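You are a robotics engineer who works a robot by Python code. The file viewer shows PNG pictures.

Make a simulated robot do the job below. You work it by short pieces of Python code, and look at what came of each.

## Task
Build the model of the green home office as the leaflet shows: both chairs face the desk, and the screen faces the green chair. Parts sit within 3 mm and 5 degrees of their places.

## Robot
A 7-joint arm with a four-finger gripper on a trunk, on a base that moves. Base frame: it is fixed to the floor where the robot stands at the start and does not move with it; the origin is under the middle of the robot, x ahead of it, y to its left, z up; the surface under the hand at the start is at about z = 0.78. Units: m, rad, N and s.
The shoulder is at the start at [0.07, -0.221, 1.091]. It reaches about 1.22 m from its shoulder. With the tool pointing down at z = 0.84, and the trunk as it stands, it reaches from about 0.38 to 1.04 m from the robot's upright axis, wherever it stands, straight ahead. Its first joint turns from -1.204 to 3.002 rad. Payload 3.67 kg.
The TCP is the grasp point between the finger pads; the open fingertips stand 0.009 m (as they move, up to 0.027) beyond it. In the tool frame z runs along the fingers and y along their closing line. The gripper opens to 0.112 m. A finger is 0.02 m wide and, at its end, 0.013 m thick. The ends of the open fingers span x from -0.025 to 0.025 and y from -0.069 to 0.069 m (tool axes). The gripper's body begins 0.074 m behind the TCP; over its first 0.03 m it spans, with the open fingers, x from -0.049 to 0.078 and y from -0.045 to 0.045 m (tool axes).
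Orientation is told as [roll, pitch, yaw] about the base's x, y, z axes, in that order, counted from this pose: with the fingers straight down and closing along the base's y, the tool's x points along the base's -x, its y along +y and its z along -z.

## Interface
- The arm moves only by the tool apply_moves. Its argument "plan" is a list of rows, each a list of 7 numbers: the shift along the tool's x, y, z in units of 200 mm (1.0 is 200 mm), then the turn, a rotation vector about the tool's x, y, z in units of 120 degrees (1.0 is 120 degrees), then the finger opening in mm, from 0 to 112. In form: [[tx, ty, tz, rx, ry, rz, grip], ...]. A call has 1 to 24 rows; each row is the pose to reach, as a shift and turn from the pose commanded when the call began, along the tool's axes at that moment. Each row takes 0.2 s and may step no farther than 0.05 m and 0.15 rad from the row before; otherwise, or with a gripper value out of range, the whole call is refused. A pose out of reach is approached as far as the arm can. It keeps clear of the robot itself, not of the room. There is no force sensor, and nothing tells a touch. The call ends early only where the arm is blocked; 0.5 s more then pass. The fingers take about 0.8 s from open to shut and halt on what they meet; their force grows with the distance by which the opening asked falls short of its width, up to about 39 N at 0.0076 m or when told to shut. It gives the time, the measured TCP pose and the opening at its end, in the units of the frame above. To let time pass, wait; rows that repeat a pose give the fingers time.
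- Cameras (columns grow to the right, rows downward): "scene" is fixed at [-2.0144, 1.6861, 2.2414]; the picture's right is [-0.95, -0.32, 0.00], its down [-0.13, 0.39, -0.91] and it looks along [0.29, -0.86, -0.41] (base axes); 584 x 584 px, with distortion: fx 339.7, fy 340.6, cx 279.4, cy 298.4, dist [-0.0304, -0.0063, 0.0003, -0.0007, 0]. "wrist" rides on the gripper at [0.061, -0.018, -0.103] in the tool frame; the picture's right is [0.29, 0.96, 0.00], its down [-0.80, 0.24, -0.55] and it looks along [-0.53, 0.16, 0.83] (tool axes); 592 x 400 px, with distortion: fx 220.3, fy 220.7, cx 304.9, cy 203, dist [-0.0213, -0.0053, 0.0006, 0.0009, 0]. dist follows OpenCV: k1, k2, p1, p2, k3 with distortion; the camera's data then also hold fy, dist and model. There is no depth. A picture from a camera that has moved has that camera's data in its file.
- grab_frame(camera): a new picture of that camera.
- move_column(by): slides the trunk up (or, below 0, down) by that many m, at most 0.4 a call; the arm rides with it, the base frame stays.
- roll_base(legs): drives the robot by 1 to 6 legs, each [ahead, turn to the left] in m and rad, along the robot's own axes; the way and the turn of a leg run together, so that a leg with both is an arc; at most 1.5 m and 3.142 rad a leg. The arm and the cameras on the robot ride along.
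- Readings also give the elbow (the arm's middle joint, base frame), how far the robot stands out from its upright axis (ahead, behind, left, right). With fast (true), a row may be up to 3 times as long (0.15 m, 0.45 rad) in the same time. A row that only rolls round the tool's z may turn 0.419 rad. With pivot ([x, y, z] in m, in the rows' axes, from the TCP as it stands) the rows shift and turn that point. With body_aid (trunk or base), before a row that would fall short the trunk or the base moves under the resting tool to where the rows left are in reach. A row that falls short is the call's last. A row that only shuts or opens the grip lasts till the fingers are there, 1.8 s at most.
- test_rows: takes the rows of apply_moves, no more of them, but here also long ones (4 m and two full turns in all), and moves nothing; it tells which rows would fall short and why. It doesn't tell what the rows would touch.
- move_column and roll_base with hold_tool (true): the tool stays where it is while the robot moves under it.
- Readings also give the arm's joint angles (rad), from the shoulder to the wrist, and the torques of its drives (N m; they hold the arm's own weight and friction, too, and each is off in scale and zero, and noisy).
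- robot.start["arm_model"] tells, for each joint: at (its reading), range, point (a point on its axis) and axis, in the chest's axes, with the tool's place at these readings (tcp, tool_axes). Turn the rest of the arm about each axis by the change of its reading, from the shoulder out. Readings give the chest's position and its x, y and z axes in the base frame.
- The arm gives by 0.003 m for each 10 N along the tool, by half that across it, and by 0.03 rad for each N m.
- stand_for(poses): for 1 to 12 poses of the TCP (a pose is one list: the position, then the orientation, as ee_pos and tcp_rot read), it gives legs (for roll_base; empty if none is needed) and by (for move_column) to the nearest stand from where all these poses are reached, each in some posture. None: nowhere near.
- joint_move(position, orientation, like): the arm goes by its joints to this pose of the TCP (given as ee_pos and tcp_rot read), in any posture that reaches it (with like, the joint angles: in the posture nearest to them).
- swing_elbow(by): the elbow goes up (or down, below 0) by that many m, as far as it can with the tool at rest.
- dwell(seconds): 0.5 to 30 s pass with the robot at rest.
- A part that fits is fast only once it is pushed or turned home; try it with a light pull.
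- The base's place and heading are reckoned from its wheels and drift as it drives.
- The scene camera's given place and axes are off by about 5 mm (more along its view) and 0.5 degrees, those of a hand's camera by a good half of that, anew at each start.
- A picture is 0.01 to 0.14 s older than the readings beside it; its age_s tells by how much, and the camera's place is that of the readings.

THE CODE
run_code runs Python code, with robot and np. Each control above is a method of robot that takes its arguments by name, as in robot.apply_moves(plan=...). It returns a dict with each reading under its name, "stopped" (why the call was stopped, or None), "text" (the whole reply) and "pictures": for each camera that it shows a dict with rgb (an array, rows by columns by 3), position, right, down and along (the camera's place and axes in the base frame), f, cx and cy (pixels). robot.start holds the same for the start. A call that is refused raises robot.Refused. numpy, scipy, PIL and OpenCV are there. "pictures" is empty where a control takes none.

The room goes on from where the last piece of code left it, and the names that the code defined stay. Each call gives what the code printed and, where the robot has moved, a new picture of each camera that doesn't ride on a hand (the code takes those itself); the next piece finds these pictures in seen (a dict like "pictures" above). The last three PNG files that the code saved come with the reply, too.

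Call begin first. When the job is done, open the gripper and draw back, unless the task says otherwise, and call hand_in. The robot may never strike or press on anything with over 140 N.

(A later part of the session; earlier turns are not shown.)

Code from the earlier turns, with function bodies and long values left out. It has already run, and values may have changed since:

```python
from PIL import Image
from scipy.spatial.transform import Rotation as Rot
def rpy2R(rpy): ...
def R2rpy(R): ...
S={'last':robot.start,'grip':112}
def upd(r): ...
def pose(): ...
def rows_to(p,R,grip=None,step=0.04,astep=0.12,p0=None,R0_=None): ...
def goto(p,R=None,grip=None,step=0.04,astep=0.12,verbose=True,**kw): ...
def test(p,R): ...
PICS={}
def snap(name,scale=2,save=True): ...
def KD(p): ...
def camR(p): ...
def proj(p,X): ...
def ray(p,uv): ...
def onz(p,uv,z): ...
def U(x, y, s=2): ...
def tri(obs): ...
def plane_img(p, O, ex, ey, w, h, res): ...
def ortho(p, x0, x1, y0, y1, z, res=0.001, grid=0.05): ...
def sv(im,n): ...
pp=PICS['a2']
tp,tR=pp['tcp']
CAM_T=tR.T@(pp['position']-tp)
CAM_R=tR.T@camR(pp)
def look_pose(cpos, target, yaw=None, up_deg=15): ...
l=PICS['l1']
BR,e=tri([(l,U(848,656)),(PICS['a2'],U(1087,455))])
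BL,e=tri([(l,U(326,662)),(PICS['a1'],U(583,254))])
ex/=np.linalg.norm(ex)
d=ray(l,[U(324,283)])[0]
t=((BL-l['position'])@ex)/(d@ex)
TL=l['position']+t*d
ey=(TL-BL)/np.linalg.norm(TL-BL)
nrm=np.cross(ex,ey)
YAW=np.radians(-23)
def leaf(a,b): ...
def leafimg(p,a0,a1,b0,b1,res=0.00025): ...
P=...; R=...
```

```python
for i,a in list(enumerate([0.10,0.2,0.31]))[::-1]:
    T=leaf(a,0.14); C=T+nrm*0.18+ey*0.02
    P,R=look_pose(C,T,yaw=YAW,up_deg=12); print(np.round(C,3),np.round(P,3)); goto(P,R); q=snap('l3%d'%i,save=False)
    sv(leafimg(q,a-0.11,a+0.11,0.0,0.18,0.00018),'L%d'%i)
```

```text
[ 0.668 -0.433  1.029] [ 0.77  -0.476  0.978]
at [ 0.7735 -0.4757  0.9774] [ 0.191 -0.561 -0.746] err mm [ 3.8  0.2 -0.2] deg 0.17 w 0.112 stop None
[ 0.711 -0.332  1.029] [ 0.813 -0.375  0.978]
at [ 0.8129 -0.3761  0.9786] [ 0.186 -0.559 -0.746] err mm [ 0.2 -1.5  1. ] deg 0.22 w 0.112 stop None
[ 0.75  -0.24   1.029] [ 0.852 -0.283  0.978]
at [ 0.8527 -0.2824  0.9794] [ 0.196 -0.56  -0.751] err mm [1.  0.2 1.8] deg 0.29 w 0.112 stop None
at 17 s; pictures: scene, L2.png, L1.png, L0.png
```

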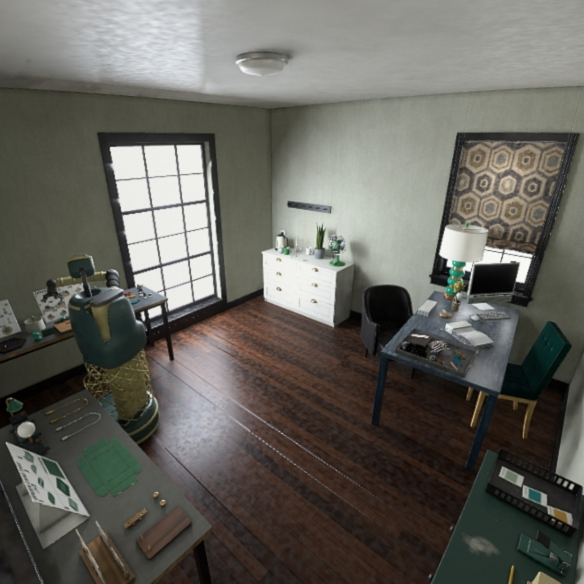

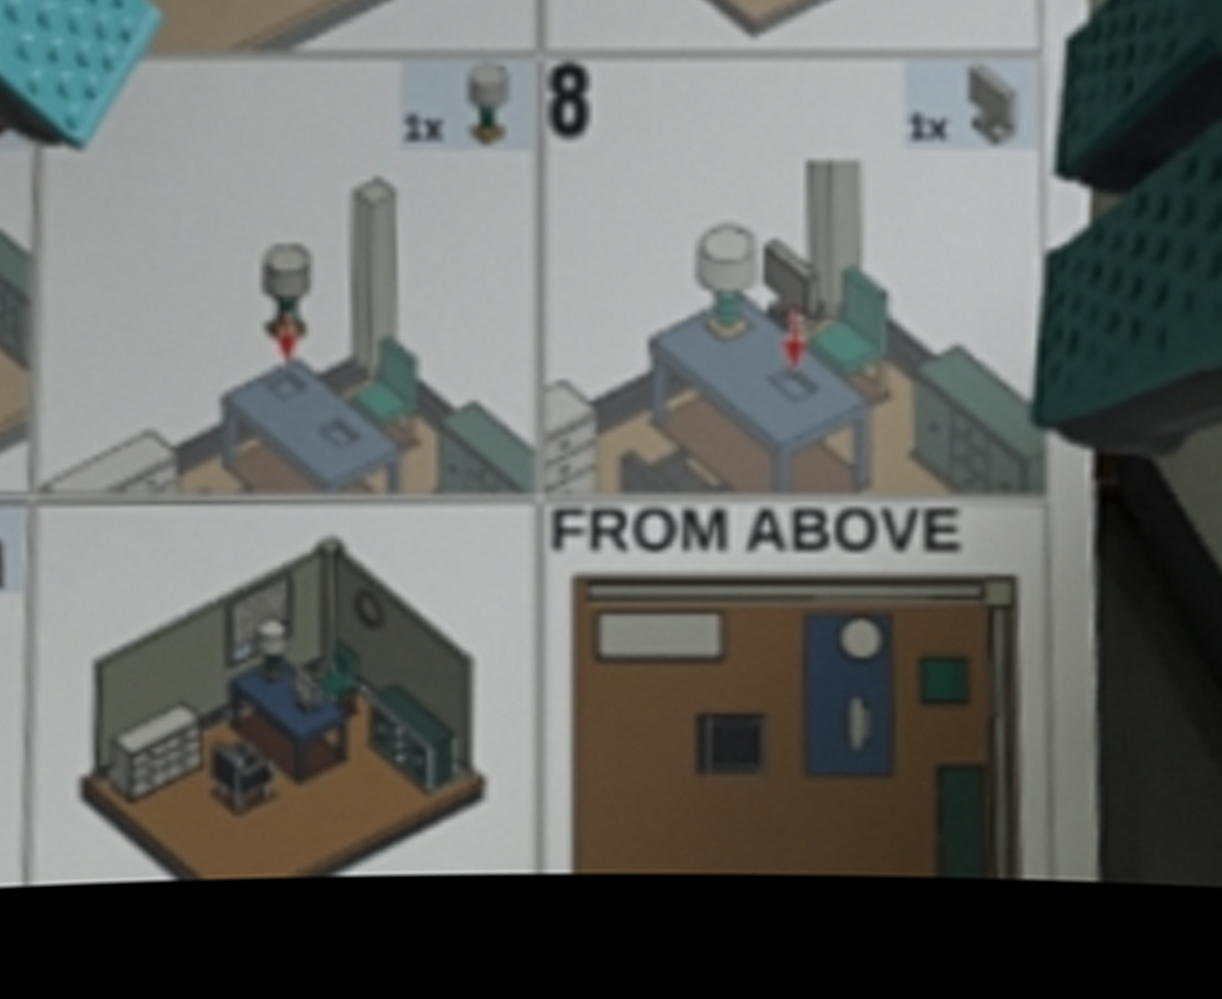

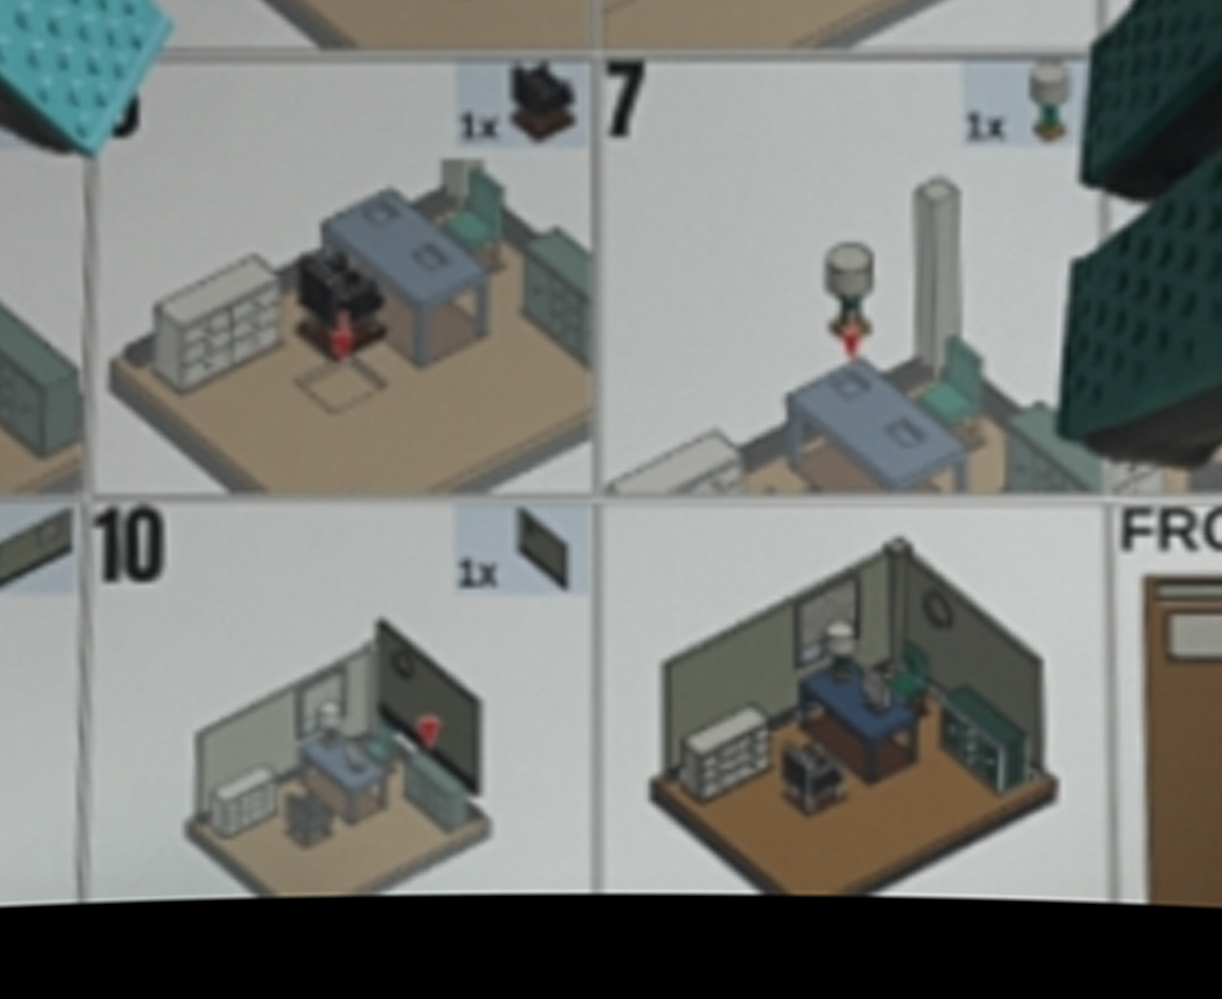

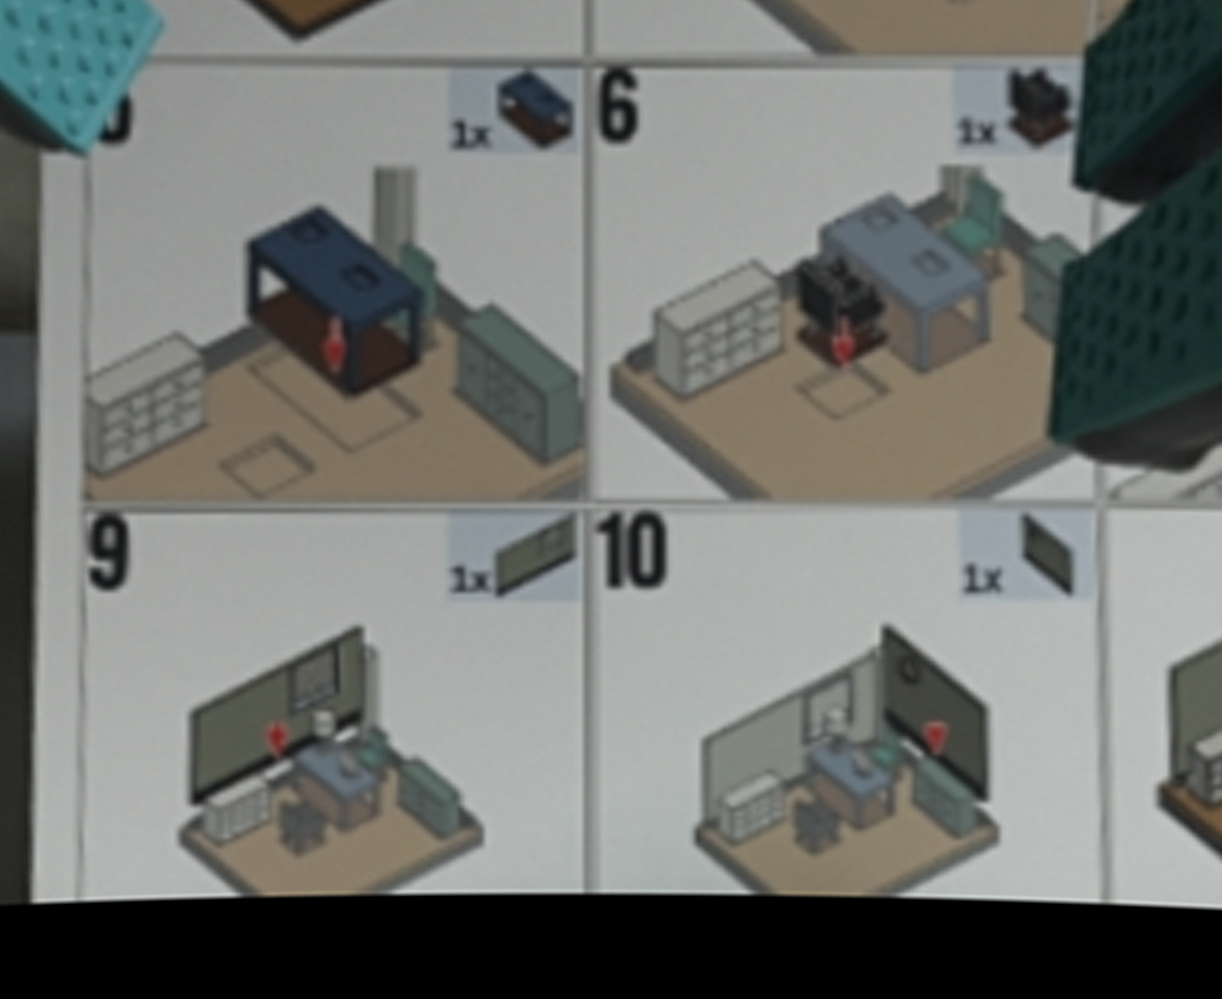

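```python
goto([0.74,-0.24,1.10])
P,R=look_pose(np.array([0.5,-0.05,1.25]),[0.85,0.3,0.8],up_deg=15); print(P,R2rpy(R),test(P,R)); goto(P,R); snap('s1')
P,R=look_pose(np.array([0.45,-0.5,1.27]),[0.5,-0.9,0.8],up_deg=15); print(P,R2rpy(R),test(P,R)); goto(P,R); snap('s2')
```

```text
at [ 0.7388 -0.2374  1.098 ] [ 0.196 -0.56  -0.751] err mm [-1.2  2.6 -2. ] deg 0.0 w 0.112 stop None
[0.57452826 0.02482169 1.19014423] [ 0.15882173 -0.48379408  0.45404247] every row is in reach
at [0.5748 0.0267 1.1906] [ 0.154 -0.48   0.454] err mm [0.3 1.9 0.5] deg 0.35 w 0.112 stop None
[ 0.46228578 -0.59661343  1.1975406 ] [ 0.11570925 -0.3661499  -1.75998887] would fall short: row 7, 8 (row 7: joint 1, 6 at its end (1 is at the shoulder); short by 0.027 m and 0.105 rad; another posture of the arm reaches the last pose; with body_aid the robot looks for a place from which the rows are in reach)
at [ 0.4817 -0.4932  1.1919] [ 0.14  -0.366 -1.393] err mm [ 19.4 103.4  -5.6] deg 21.56 w 0.112 stop None
at 26 s; pictures: scene, s1.png, s2.png
```

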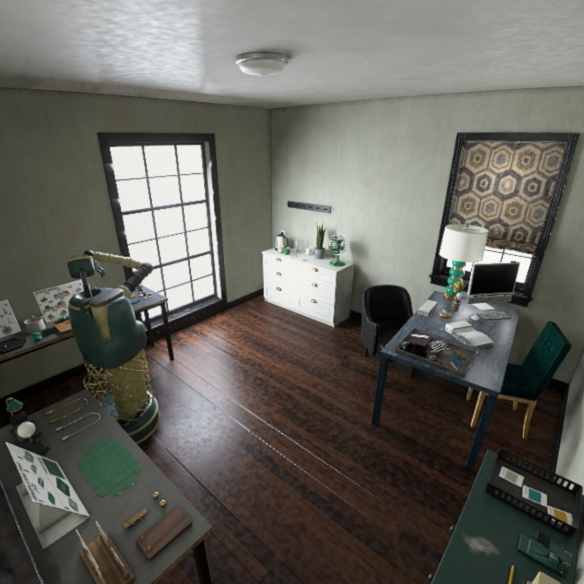

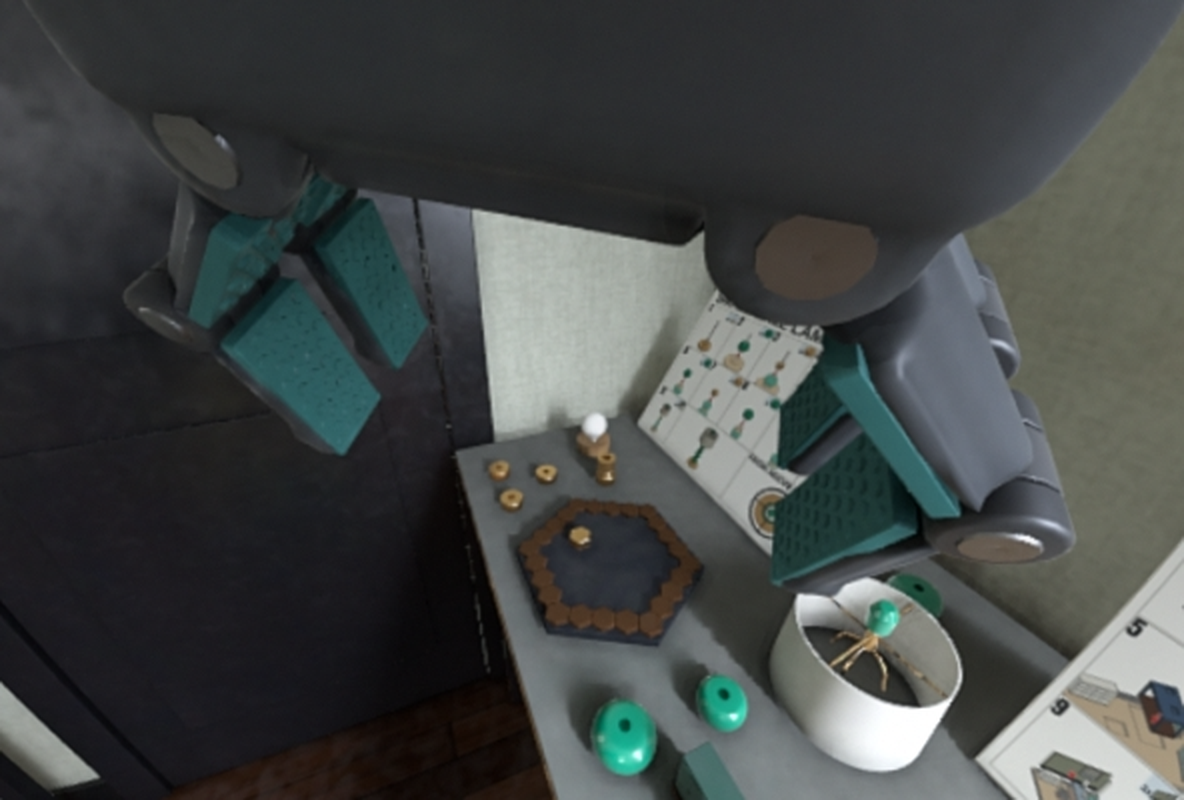

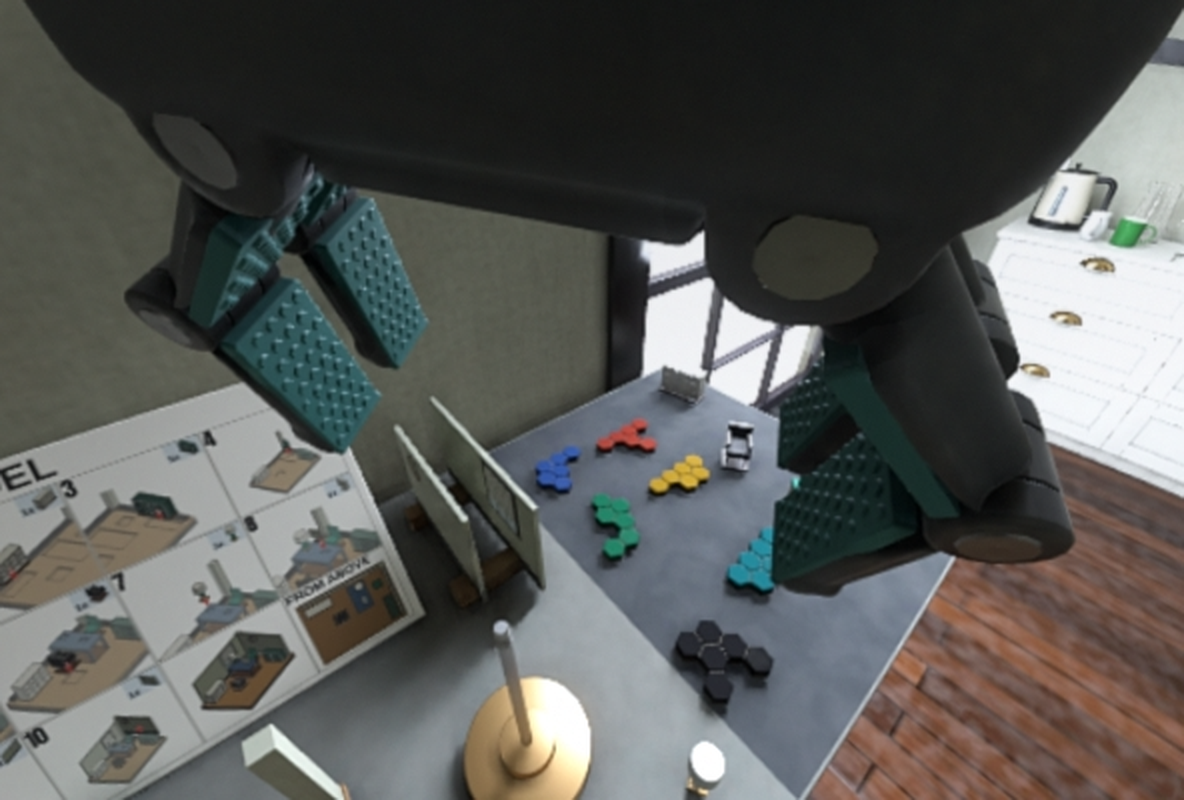

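```python
print(S['last']['text'])
print(onz(PICS['s2'],[U(682,398),U(737,465),U(796,487),U(700,790)],0.8))
print(tri([(PICS['s2'],U(501,626)),(PICS['a0'],(336,226))]))
for P,rpy in [([0.45,-0.9,1.12],[0,0,-0.7]),([0.45,-0.9,1.12],[0,0,-1.2]),([0.3,-0.9,1.12],[0,0,-1.2])]:
    print(test(P,rpy))
```

```text
time: 26.4
ee_pos: [0.4817, -0.4932, 1.1919]
tcp_rot: [0.14, -0.366, -1.393]
gripper_width: 0.112
joint angles: [2.93, 1.384, 0.845, 2.21, -1.436, -2.019, 2.042]
joint torques: [21.86, -24.79, 11.2, -6.28, -0.8, -0.21, 0.0]
elbow: [0.123, -0.7295, 1.2071]
out of reach, approached as far as the arm can: row 16 (row 16: joint 1, 6 at its end (1 is at the shoulder); short by 0.008 m and 0.017 rad)
joints allow a turn about the tool's z of: [0.873, -4.887]
trunk travel left (down, up): [-0.539, 0.301]
robot x, y, heading: [-0.0006, -0.0013, 0.002]
stands out: [0.553, 0.28, 0.3, 0.817]
chest position: [-0.0004, -0.0012, 1.0916]
chest axes: [[1.0, 0.0001, -0.0003], [-0.0001, 1.0, 0.0008], [0.0003, -0.0008, 1.0]]
[[ 0.5832751  -1.08017338  0.8       ]
 [ 0.45714824 -0.9462261   0.8       ]
 [ 0.37357732 -0.9385005   0.8       ]
 [ 0.40177908 -0.54686144  0.8       ]]
(array([ 0.54499617, -0.50936202,  0.99101156]), [np.float64(0.6), np.float64(0.6)])
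would fall short: row 1, 2, 3, 4, 5 (row 1: joint 1, 6 at its end (1 is at the shoulder); short by 0.081 m and 0.14 rad; another posture of the arm reaches the last pose; with body_aid the robot looks for a place from which the rows are in reach)
would fall short: row 1, 2, 3, 4, 5 (row 1: joint 1, 6 at its end (1 is at the shoulder); short by 0.081 m and 0.07 rad; another posture of the arm reaches the last pose; with body_aid the robot looks for a place from which the rows are in reach)
would fall short: row 1, 2, 3, 4, 5 (row 1: joint 1, 6 at its end (1 is at the shoulder); short by 0.089 m and 0.07 rad; another posture of the arm reaches the last pose; with body_aid the robot looks for a place from which the rows are in reach)
at 26 s; pictures: scene
```

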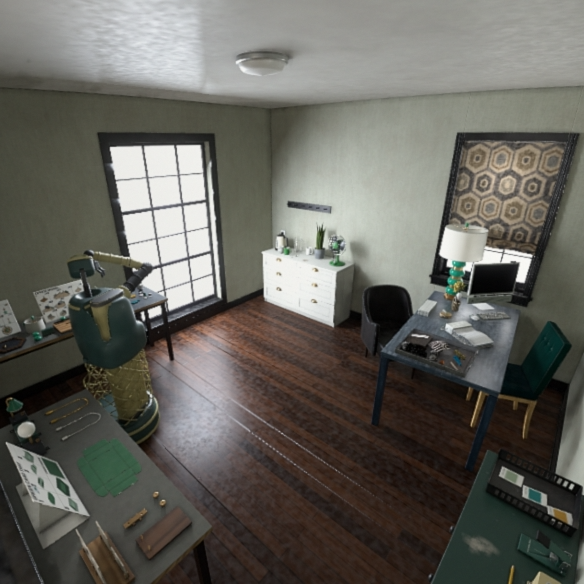

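```python
goto([0.55,-0.42,1.12],[0,0,-0.7])
r=upd(robot.move_column(by=0.2)); print(r['text'])
for P,rpy in [([0.55,-0.42,1.12],[0,0,-0.7]),([0.45,-0.9,1.12],[0,0,-0.7]),([0.45,-0.9,1.12],[0,0,-1.2]),([0.3,-0.9,1.12],[0,0,-1.2])]:
    print(test(P,rpy))
```

```text
at [ 0.5504 -0.4204  1.1198] [-0.002 -0.002 -0.699] err mm [ 0.4 -0.4 -0.2] deg 0.17 w 0.112 stop None
time: 31.0
ee_pos: [0.5494, -0.421, 1.3186]
tcp_rot: [0.001, -0.006, -0.701]
gripper_width: 0.112
joint angles: [2.609, 1.274, 0.93, 2.068, -1.168, -1.765, 1.44]
joint torques: [32.45, -20.81, 12.68, -6.07, 0.0, -0.01, 0.0]
elbow: [0.1776, -0.7096, 1.4333]
trunk travel left (down, up): [-0.739, 0.101]
robot x, y, heading: [-0.0006, -0.0013, 0.002]
stands out: [0.617, 0.28, 0.3, 0.802]
chest position: [0.001, -0.0, 1.2901]
chest axes: [[1.0, 0.0, -0.0003], [0.0, 1.0, 0.001], [0.0003, -0.001, 1.0]]
every row is in reach
every row is in reach
every row is in reach
every row is in reach
at 31 s; pictures: scene
```

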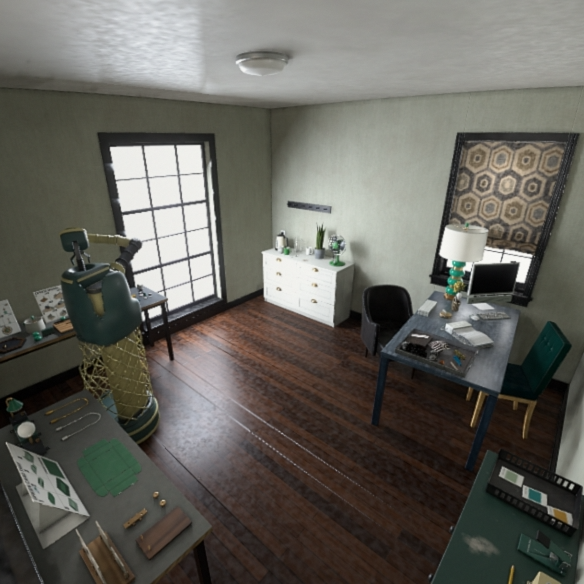

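```python
goto([0.38,-0.93,1.06],[0,0,-0.9]); snap('s3')
goto([0.30,-0.95,1.06],[0,0,-1.7]); snap('s4')
sv(ortho(PICS['s3'],0.0,0.8,-1.4,-0.5,0.8),'o')
print(S['last']['text'])
```

```text
at [ 0.3822 -0.9249  1.0677] [-0.002 -0.009 -0.9  ] err mm [2.2 5.1 7.7] deg 0.53 w 0.112 stop None
at [ 0.2988 -0.9549  1.0558] [-0.002  0.    -1.701] err mm [-1.2 -4.9 -4.2] deg 0.13 w 0.112 stop None
time: 38.0
ee_pos: [0.2988, -0.9549, 1.0558]
tcp_rot: [-0.002, 0.0, -1.701]
gripper_width: 0.112
joint angles: [2.065, 2.059, 1.375, 1.663, -1.812, -1.824, 1.292]
joint torques: [-2.77, -16.9, 14.04, 4.45, -0.15, 0.05, -0.02]
elbow: [-0.1156, -0.6977, 1.1883]
joints allow a turn about the tool's z of: [1.745, -4.189]
trunk travel left (down, up): [-0.739, 0.101]
robot x, y, heading: [-0.0006, -0.0014, 0.002]
stands out: [0.38, 0.28, 0.3, 1.012]
chest position: [-0.0004, -0.0419, 1.2966]
chest axes: [[1.0, -0.0001, 0.0], [0.0001, 0.9995, 0.0328], [0.0, -0.0328, 0.9995]]
at 38 s; pictures: scene, s3.png, s4.png, o.png
```

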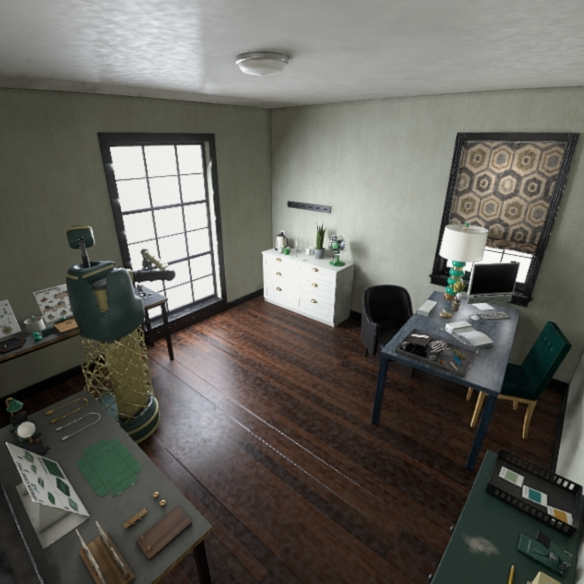

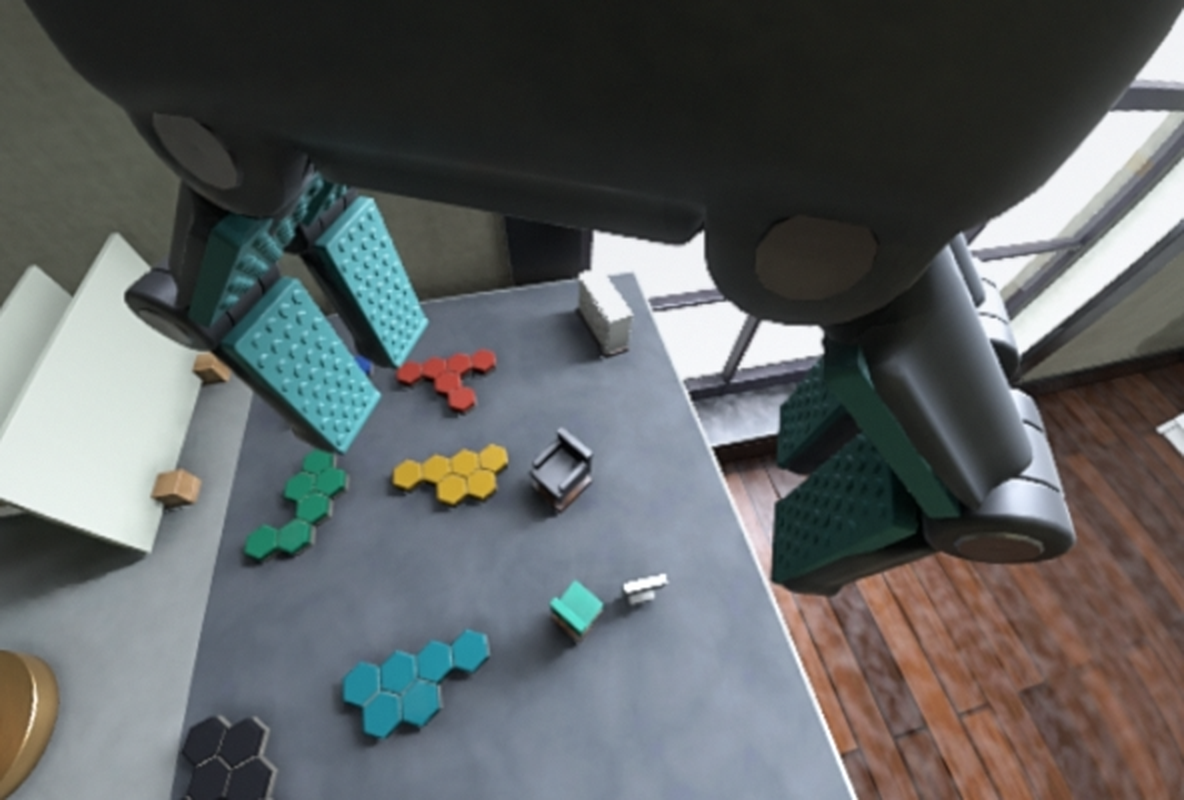

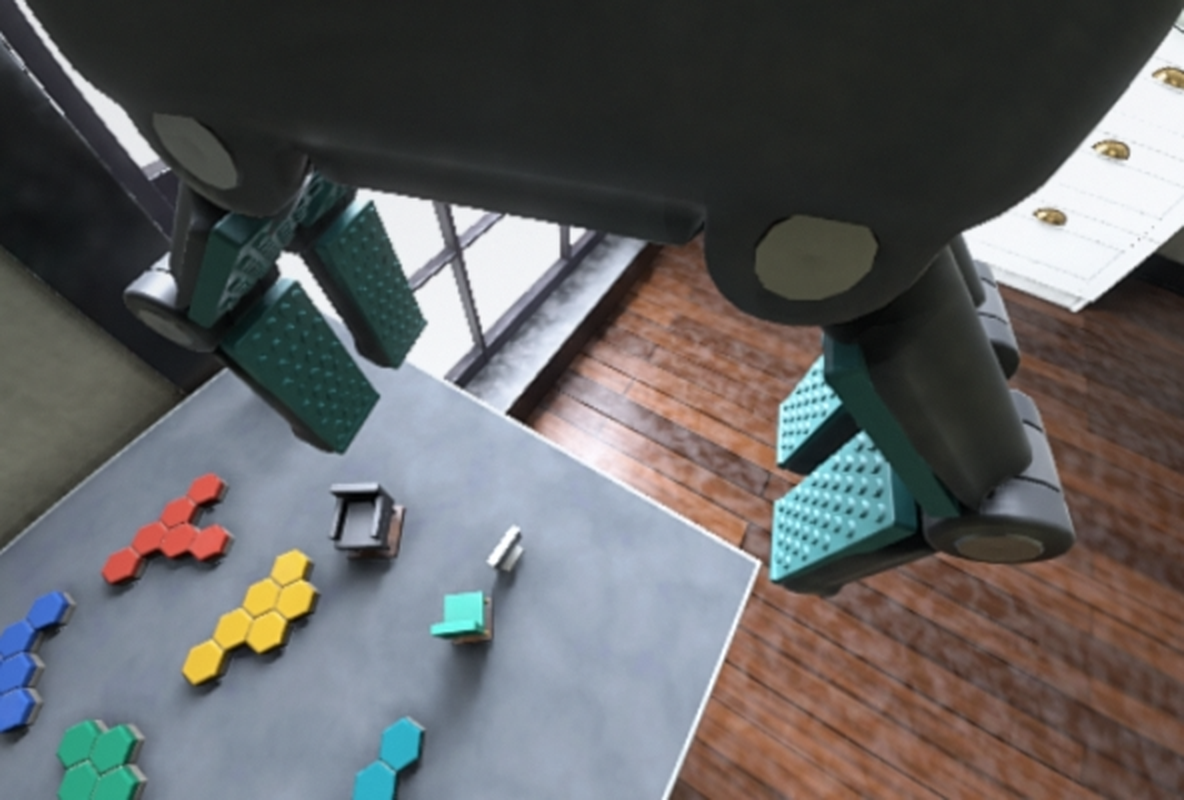

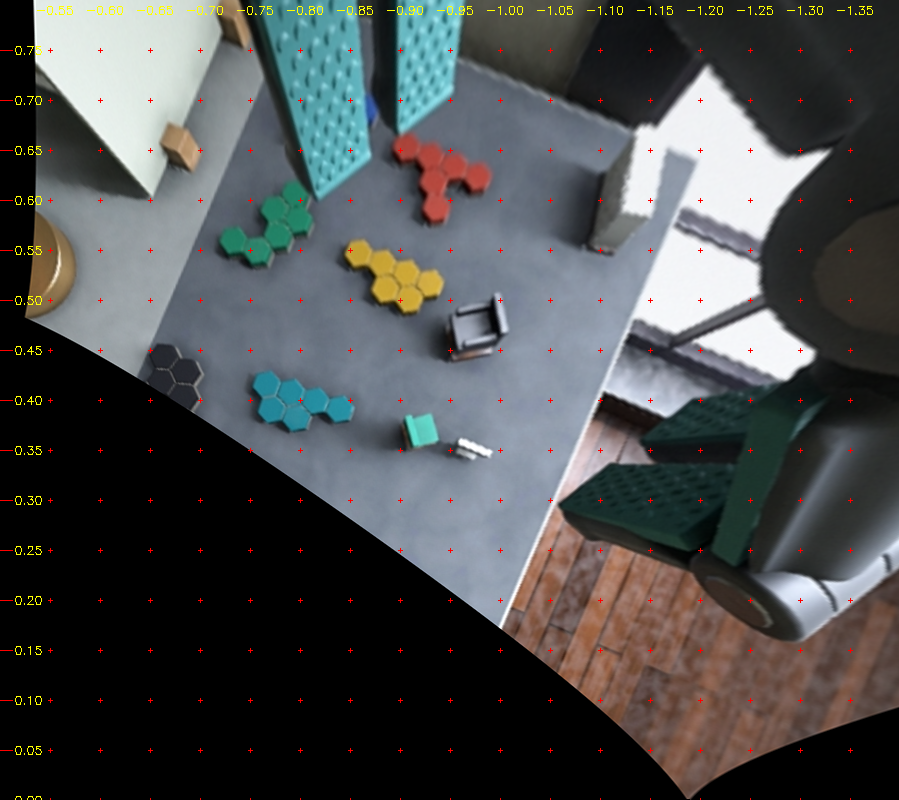

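```python
def st():
    r=S['last']; print('q',r['joint angles'],'elbow',r['elbow'],'chest',r['chest position'],r['chest axes'][2],'base',r['robot x, y, heading'],'tq',r['joint torques'])
r=upd(robot.dwell(seconds=1)); st()
goto([0.38,-0.8,1.12],[0,0,-1.0],step=0.015,astep=0.06); st()
goto([0.48,-0.55,1.14],[0,0,-0.5],step=0.02,astep=0.06); st()
```

```text
q [2.065, 2.061, 1.377, 1.665, -1.812, -1.826, 1.292] elbow [-0.1176, -0.6983, 1.1863] chest [-0.0004, -0.0423, 1.2966] [0.0, -0.0331, 0.9995] base [-0.0006, -0.0014, 0.002] tq [-2.4, -16.56, 14.23, 4.34, -0.12, -0.08, 0.06]
at [ 0.3812 -0.8016  1.1185] [ 0.     0.008 -0.998] err mm [ 1.2 -1.6 -1.5] deg 0.47 w 0.112 stop None
q [1.977, 1.958, 1.436, 1.901, -1.649, -1.852, 0.935] elbow [-0.0768, -0.7171, 1.2232] chest [0.0008, -0.0239, 1.2938] [0.0001, -0.0173, 0.9999] base [-0.0006, -0.0013, 0.002] tq [3.68, -13.88, 14.16, 1.53, -0.2, 0.03, 0.01]
at [ 0.4796 -0.549   1.1422] [ 0.    -0.001 -0.498] err mm [-0.4  1.   2.2] deg 0.13 w 0.112 stop None
q [1.979, 1.691, 1.354, 2.18, -1.503, -1.751, 1.0] elbow [0.0457, -0.7428, 1.2708] chest [0.0001, -0.0001, 1.2917] [0.0003, -0.0002, 1.0] base [-0.0006, -0.0013, 0.002] tq [19.45, -10.94, 13.28, -0.78, 0.01, -0.05, 0.02]
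at 47 s; pictures: scene
```

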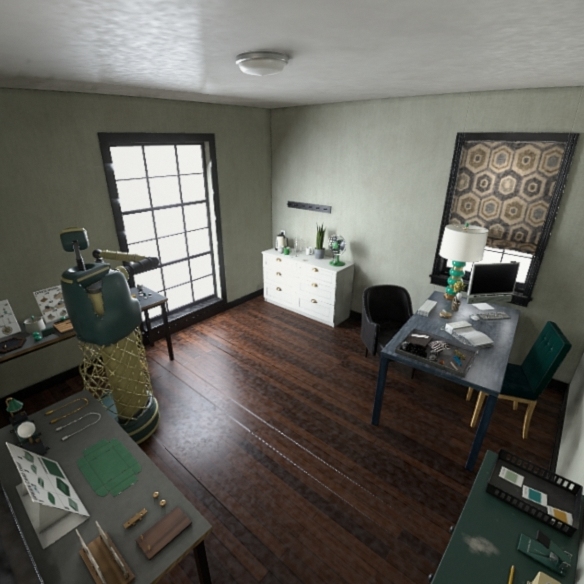

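```python
r=upd(robot.roll_base(legs=[[0,float(np.radians(-96))],[0.33,0],[0,float(np.radians(80))]])); print(r['text'])
```

```text
time: 56.6
ee_pos: [0.2821, -0.9866, 1.1399]
tcp_rot: [0.002, -0.001, -0.768]
gripper_width: 0.112
joint angles: [1.979, 1.691, 1.353, 2.178, -1.504, -1.749, 1.0]
joint torques: [18.95, -11.8, 13.02, -0.57, 0.04, -0.02, 0.07]
elbow: [-0.1877, -1.0557, 1.2725]
trunk travel left (down, up): [-0.74, 0.1]
robot x, y, heading: [-0.0363, -0.3278, -0.264]
stands out: [0.538, 0.28, 0.3, 0.825]
chest position: [-0.0367, -0.3312, 1.2924]
chest axes: [[0.9643, -0.265, -0.0004], [0.265, 0.9643, 0.0017], [-0.0001, -0.0018, 1.0]]
at 57 s; pictures: scene
```

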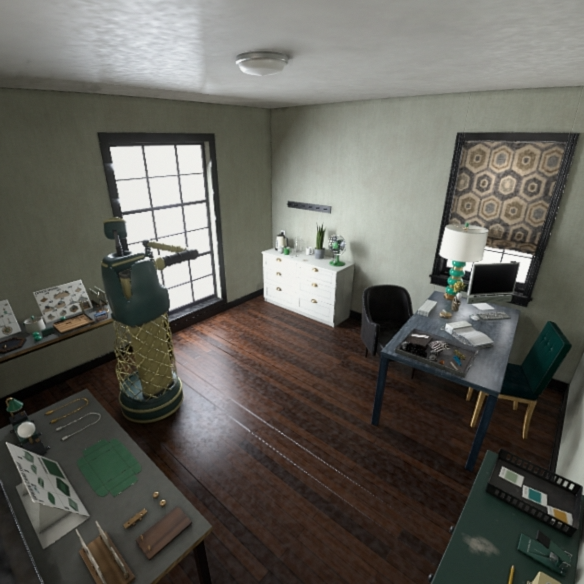

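```python
def sync():
    upd(robot.dwell(seconds=0.6)); S['cmd']=pose()
def mv(p,R=None,grip=None,step=0.035,astep=0.12,verbose=True,settle=0.0,**kw):
    p=np.array(p,float)
    if R is None: R=S['cmd'][1]
    R=np.array(R,float)
    if R.shape==(3,): R=rpy2R(R)
    if grip is not None: S['grip']=grip
    while True:
        p0,Ra=S['cmd']
        rows=rows_to(p,R,None,step,astep,p0,Ra); use=rows[:24]
        r=upd(robot.apply_moves(plan=[[float(x) for x in q] for q in use],**kw))
        l=np.array(use[-1]); S['cmd']=(p0+Ra@(l[:3]*0.2),Ra@Rot.from_rotvec(l[3:6]*np.radians(120)).as_matrix())
        if r['stopped'] or 'out of reach' in r['text']:
            print('!!!',r['text']); sync(); raise RuntimeError('move stopped')
        if len(rows)<=24: break
    if settle: r=upd(robot.dwell(seconds=settle))
    pp,RR=pose()
    if verbose: print('at',np.round(pp,4),np.round(r['tcp_rot'],3),'err mm',np.round((pp-p)*1000,1),'rot',np.round(np.degrees(Rot.from_matrix(RR@R.T).as_rotvec()),2),'w',r['gripper_width'],'lean',r['chest axes'][2][:2])
    return r
def testpath(wps):
    p0,Ra=S['cmd']; rows=[]; pa,Rb=p0,Ra; idx=[]
    for p,R in wps:
        R=np.array(R,float); R=rpy2R(R) if R.shape==(3,) else R; p=np.array(p,float)
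        rv=Rot.from_matrix(Rb.T@R).as_rotvec(); n=int(max(1,np.ceil(np.linalg.norm(rv)/1.0)))
        for k in range(1,n+1):
            pk=pa+(p-pa)*k/n; Rk=Rb@Rot.from_rotvec(rv*k/n).as_matrix()
            rows.append([float(x) for x in list(Ra.T@(pk-p0)/0.2)+list(Rot.from_matrix(Ra.T@Rk).as_rotvec()/np.radians(120))+[S['grip']]])
        pa,Rb=p,R; idx.append(len(rows))
    return idx,robot.test_rows(plan=rows)['text']
D=np.radians
def Y(deg): return rpy2R([0,0,D(deg)])
sync()
print(testpath([([0.585,-1.11,1.0],Y(-20)),([0.585,-1.11,0.83],Y(-20)),([0.585,-1.11,1.05],Y(-20)),([0.73,-0.19,1.05],Y(-23)),([0.73,-0.19,0.83],Y(-23)),([0.73,-0.19,0.83],Y(67)),([0.73,-0.19,0.83],Y(-113)),([0.69,-0.02,0.83],Y(-113)),([0.69,-0.02,0.83],Y(67))]))
mv([0.45,-0.6,1.14],Y(-35))
mv([0.60,-0.24,1.10],Y(-40))
mv([0.62,-0.24,0.99],Y(-40),settle=0.6); snap('c0'); st()
mv([0.64,-0.20,0.99],Y(20),settle=0.6); snap('c1'); st()
mv([0.62,-0.24,0.99],Y(-110),settle=0.6); snap('c2'); st()
```

```text
([1, 2, 3, 4, 5, 7, 11, 12, 16], "would fall short: row 12, 13, 14, 15, 16 (row 12: the arm would meet the robot's body; short by 0.026 m and 0.0 rad; the last pose is in reach with the trunk moved by -0.1 m; with body_aid the robot looks for a place from which the rows are in reach)")
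at [ 0.4479 -0.6021  1.138 ] [-0.006  0.001 -0.607] err mm [-2.1 -2.1 -2. ] rot [-0.25  0.24  0.22] w 0.112 lean [-0.0005, -0.0013]
at [ 0.6009 -0.239   1.0998] [ 0.001 -0.004 -0.698] err mm [ 0.9  1.  -0.2] rot [-0.1  -0.21  0.01] w 0.112 lean [0.0, -0.0006]
at [ 0.6214 -0.2398  0.9895] [-0.001 -0.002 -0.698] err mm [ 1.4  0.2 -0.5] rot [-0.12 -0.05  0.01] w 0.112 lean [0.0002, -0.0002]
q [1.669, 0.031, 1.3, 1.662, -1.496, -1.299, 2.035] elbow [0.4769, -0.6811, 1.3414] chest [-0.0353, -0.3299, 1.2979] [0.0002, -0.0002, 1.0] base [-0.0364, -0.3278, -0.264] tq [63.59, 0.71, 14.87, -1.37, -0.05, -0.04, 0.03]
at [ 0.6396 -0.2002  0.9895] [-0.001  0.003  0.345] err mm [-0.4 -0.2 -0.5] rot [-0.11  0.14 -0.23] w 0.112 lean [0.0002, -0.0001]
q [1.649, -0.047, 1.323, 1.555, -1.484, -1.323, 0.967] elbow [0.4865, -0.6392, 1.325] chest [-0.0361, -0.3279, 1.2945] [0.0002, -0.0001, 1.0] base [-0.0364, -0.3278, -0.264] tq [64.33, 1.43, 14.98, -1.2, -0.03, 0.01, 0.06]
at [ 0.6177 -0.2377  0.9904] [-2.00e-03 -1.00e-03 -1.92e+00] err mm [-2.3  2.3  0.4] rot [-0.01  0.13 -0.01] w 0.112 lean [0.0001, -0.0001]
q [2.131, -0.236, 0.806, 1.665, -0.862, -0.764, 3.009] elbow [0.4337, -0.5356, 1.5419] chest [-0.0368, -0.3297, 1.2982] [0.0001, -0.0001, 1.0] base [-0.0364, -0.3278, -0.264] tq [58.26, 8.33, 7.96, -7.45, -0.04, 0.02, 0.05]
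at 75 s; pictures: scene, c0.png, c1.png, c2.png
```

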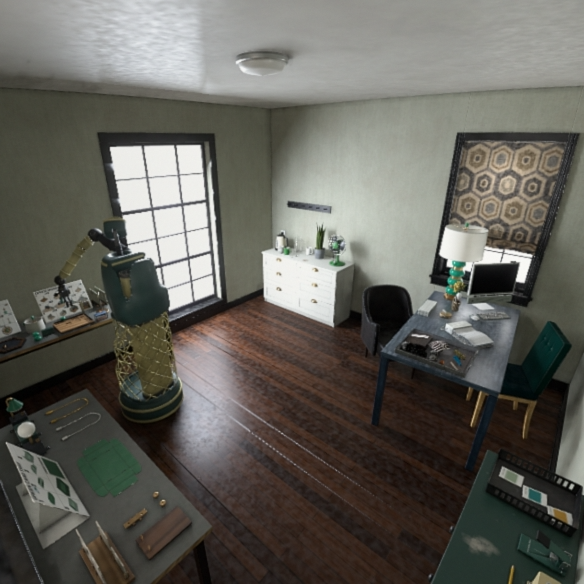

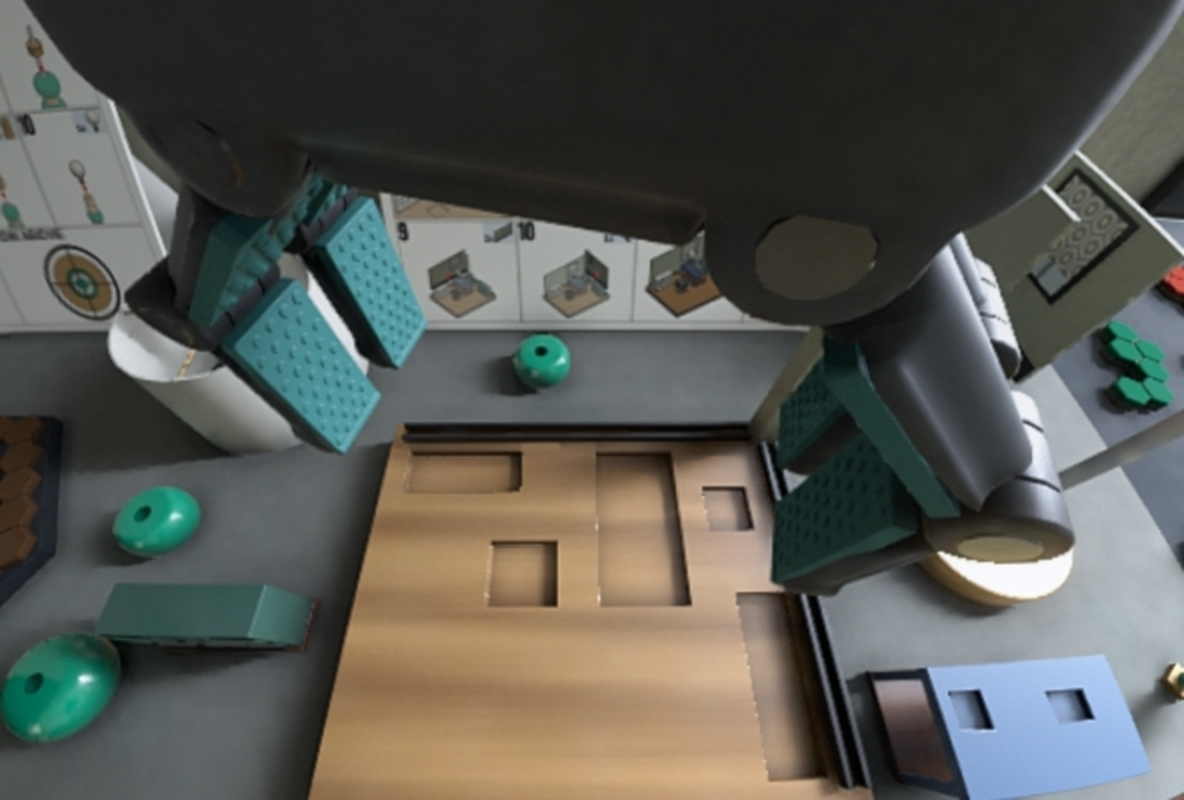

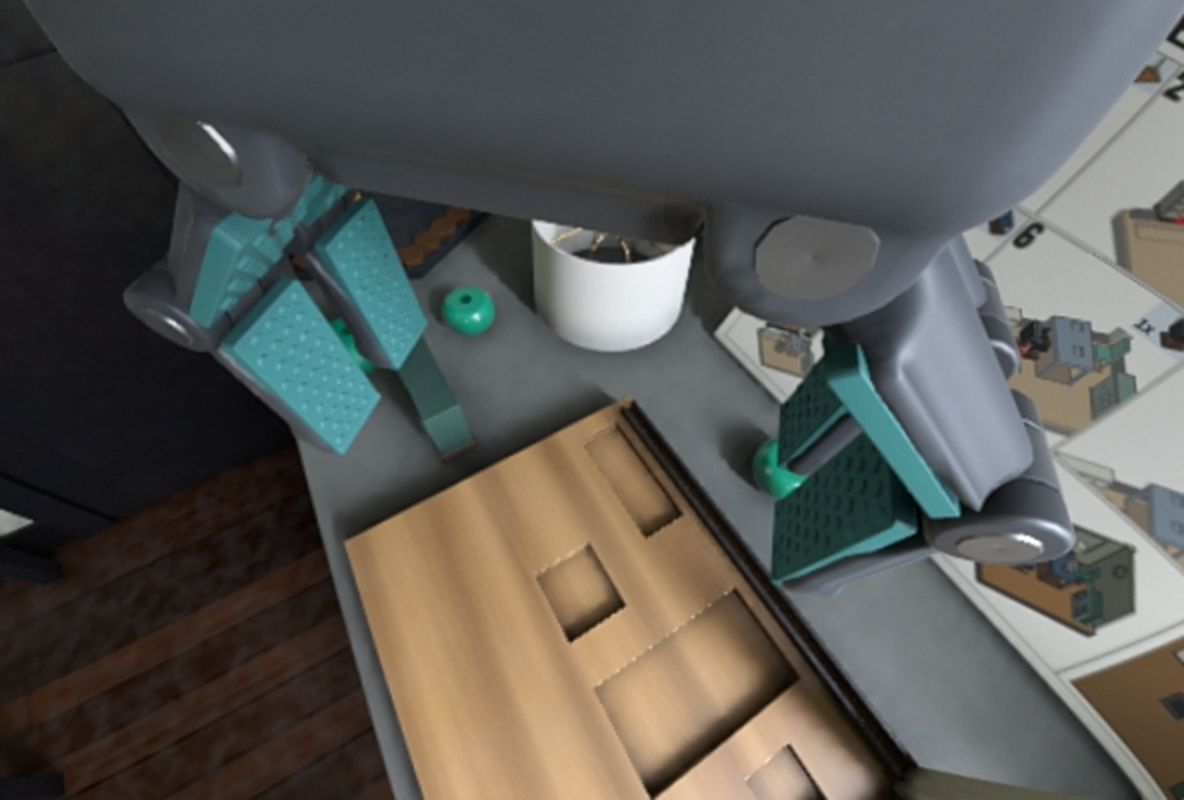

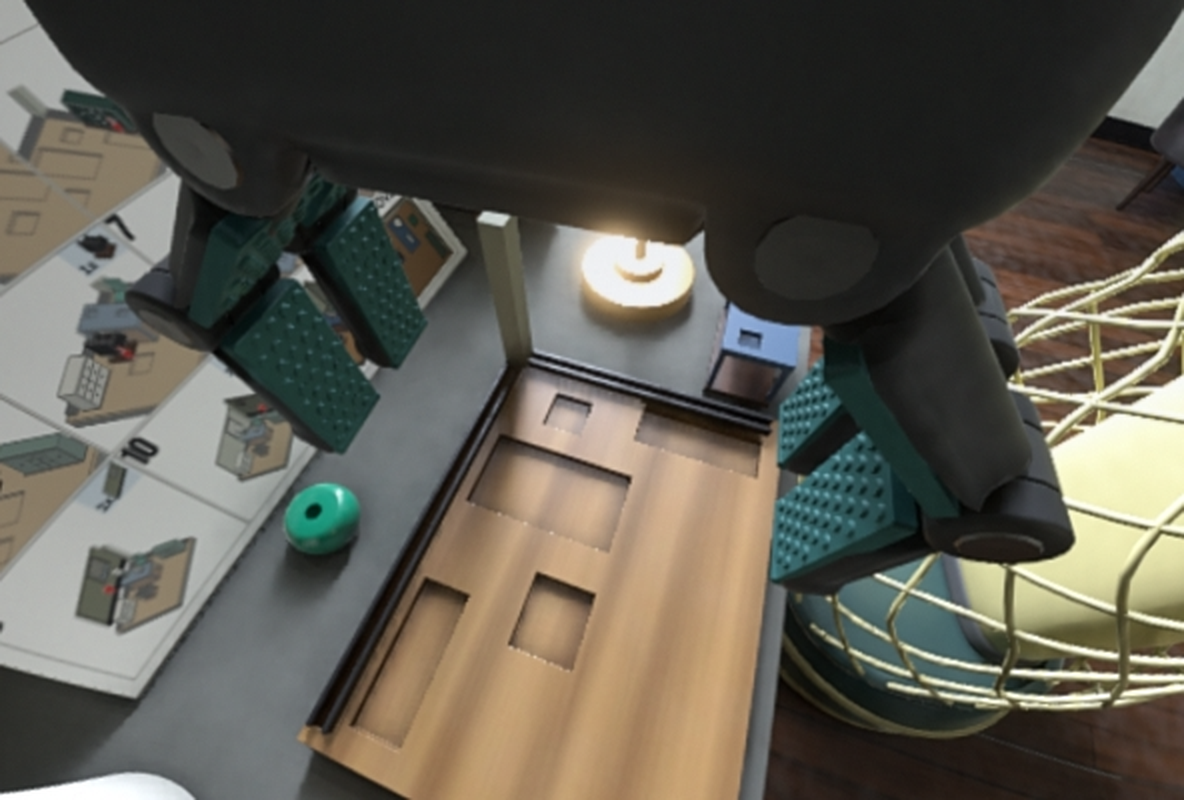

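```python
from scipy.optimize import least_squares
OBS={'c0':dict(dFL=(411,452),dFR=(521,452),dNR=(521,491),dNL=(405,492),bFL=(492,541),bFR=(557,541),bNR=(558,606),bNL=(487,606),kFL=(597,453),kFR=(671,453),kNR=(692,605),kNL=(599,606),gFL=(702,486),gFR=(745,486),gNR=(754,530),gNL=(709,530),cFL=(736,592),cNL=(769,781)),
'c1':dict(dFL=(612,425),dFR=(681,515),dNR=(648,537),dNL=(583,443),bFL=(590,543),bFR=(625,605),bNR=(570,642),bNL=(537,574),kFL=(736,589),kFR=(798,679),kNR=(653,797),kNL=(595,688),gFL=(790,744),gNL=(747,780)),
'c2':dict(dFL=(351,725),dFR=(427,577),dNR=(469,595),dNL=(400,749),bFL=(508,646),bFR=(538,571),bNR=(595,591),bNL=(573,671),kFL=(468,500),kFR=(501,434),kNR=(631,475),kNL=(610,552),gFL=(544,424),gFR=(557,393),gNR=(592,402),gNL=(581,434),cFL=(636,440),cNL=(756,476))}
for n in ['c0','c1','c2','a1','l1','s3']:
    q=PICS[n]; tp,tR=q['tcp']; print(n,np.round(tR.T@(q['position']-tp)*1000,2),np.round(np.degrees(Rot.from_matrix(CAM_R.T@tR.T@camR(q)).as_rotvec()),3))
for k in OBS['c0']:
    X,e=tri([(PICS[n],U(*OBS[n][k])) for n in OBS if k in OBS[n]]); print(k,np.round(X,4),[float(x) for x in e])
```

```text
c0 [  61.87  -18.37 -104.01] [-0.012  0.031 -0.001]
c1 [  60.65  -17.2  -102.4 ] [ 0.036  0.072 -0.056]
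c2 [  61.46  -18.48 -104.42] [ 0.173  0.001 -0.123]
a1 [  62.2   -18.6  -104.12] [-0.011  0.003  0.006]
l1 [  62.37  -19.08 -103.16] [-0.096  0.059 -0.007]
s3 [  61.35  -17.55 -102.92] [ 0.086 -0.069  0.198]
dFL [ 0.7467 -0.159   0.7868] [1.8, 2.2, 0.8]
dFR [ 0.714  -0.2377  0.7865] [1.7, 1.7, 1.1]
dNR [ 0.6878 -0.2269  0.7796] [1.0, 1.5, 2.0]
dNL [ 0.722  -0.1465  0.7769] [1.3, 1.3, 1.7]
bFL [ 0.6615 -0.196   0.7771] [1.4, 1.6, 1.9]
bFR [ 0.641  -0.2376  0.7875] [1.3, 1.4, 1.3]
bNR [ 0.6037 -0.2227  0.7871] [0.6, 0.7, 0.6]
bNL [ 0.6218 -0.1804  0.7831] [0.9, 1.7, 2.4]
kFL [ 0.6923 -0.2912  0.7828] [1.1, 1.3, 1.9]
kFR [ 0.6689 -0.3437  0.784 ] [1.3, 1.2, 1.1]
kNR [ 0.5707 -0.3012  0.7876] [0.5, 1.1, 0.9]
kNL [ 0.5928 -0.2471  0.7882] [1.4, 2.2, 1.9]
gFL [ 0.6352 -0.3499  0.7873] [1.5, 1.8, 2.2]
gFR [ 0.6229 -0.3763  0.7902] [1.1, 1.1]
gNR [ 0.5942 -0.3636  0.7919] [0.2, 0.2]
gNL [ 0.6062 -0.3364  0.7906] [1.1, 1.6, 1.3]
cFL [ 0.5652 -0.3251  0.7991] [1.4, 1.4]
cNL [ 0.4816 -0.2903  0.7985] [0.0, 0.0]
at 75 s; pictures: none, as the robot has not moved
```

```python
def snap(name,scale=2,save=True):
    r=robot.grab_frame(camera='wrist'); p=dict(r['pictures']['wrist'])
    p['tcp']=pose(); p['cmd']=S['cmd']; p['w']=S['last']['gripper_width']; p['pos0']=p['position'].copy(); p['R0']=camR(p); PICS[name]=p
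    if save:
        im=Image.fromarray(p['rgb']).rotate(180)
        im.resize((592*scale,400*scale),Image.LANCZOS).save(name+'.png')
    return p
mv([0.62,-0.24,1.0],Y(-40))
mv([0.63,-0.27,1.0],Y(75),settle=0.6); snap('c3'); st()
mv([0.63,-0.27,1.0],Y(-40))
Rt=Rot.from_euler('z',-40,degrees=True).as_matrix()@rpy2R([0,D(25),0])
mv([0.62,-0.25,0.97],Rt,settle=0.6); snap('c4'); st()
Rt=Rot.from_euler('z',-30,degrees=True).as_matrix()@rpy2R([D(-10),D(-15),0])
mv([0.585,-0.24,0.92],Rt,settle=0.6); snap('c5'); st()
```

```text
at [ 0.6204 -0.2398  0.9993] [ 0.001  0.002 -0.696] err mm [ 0.4  0.2 -0.7] rot [0.12 0.05 0.12] w 0.112 lean [0.0002, -0.0002]
at [ 0.6312 -0.2704  1.0002] [0.004 0.003 1.308] err mm [ 1.2 -0.4  0.2] rot [-0.11  0.27 -0.06] w 0.112 lean [0.0002, -0.0002]
q [1.836, 0.026, 1.134, 1.677, -1.326, -1.129, -0.038] elbow [0.4642, -0.6769, 1.418] chest [-0.0362, -0.329, 1.2985] [0.0002, -0.0002, 1.0] base [-0.0364, -0.3278, -0.264] tq [64.08, 2.67, 13.28, -4.0, -0.07, -0.02, 0.01]
at [ 0.6295 -0.2699  0.9996] [-0.001 -0.001 -0.703] err mm [-0.5  0.1 -0.4] rot [-0.08 -0.01 -0.28] w 0.112 lean [0.0, 0.0003]
at [ 0.6186 -0.2517  0.9694] [ 0.002  0.43  -0.696] err mm [-1.4 -1.7 -0.6] rot [-0.15 -0.34  0.07] w 0.112 lean [0.0, 0.0]
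q [1.747, 0.045, 1.098, 1.538, -0.88, -1.056, 1.604] elbow [0.4717, -0.689, 1.3719] chest [-0.0361, -0.329, 1.2979] [0.0, 0.0, 1.0] base [-0.0364, -0.3278, -0.264] tq [67.07, 1.53, 13.66, -3.52, 0.56, 0.07, 0.07]
at [ 0.5851 -0.2404  0.9194] [-0.176 -0.259 -0.525] err mm [ 0.1 -0.4 -0.6] rot [ 0.01  0.18 -0.1 ] w 0.112 lean [0.0002, 0.0]
q [1.976, -0.304, 0.862, 1.691, -1.344, -1.023, 2.07] elbow [0.4602, -0.5094, 1.4701] chest [-0.0359, -0.329, 1.2984] [0.0002, 0.0, 1.0] base [-0.0364, -0.3278, -0.264] tq [56.37, 7.47, 9.29, -5.65, -0.29, -0.54, 0.0]
at 91 s; pictures: scene, c3.png, c4.png, c5.png
```

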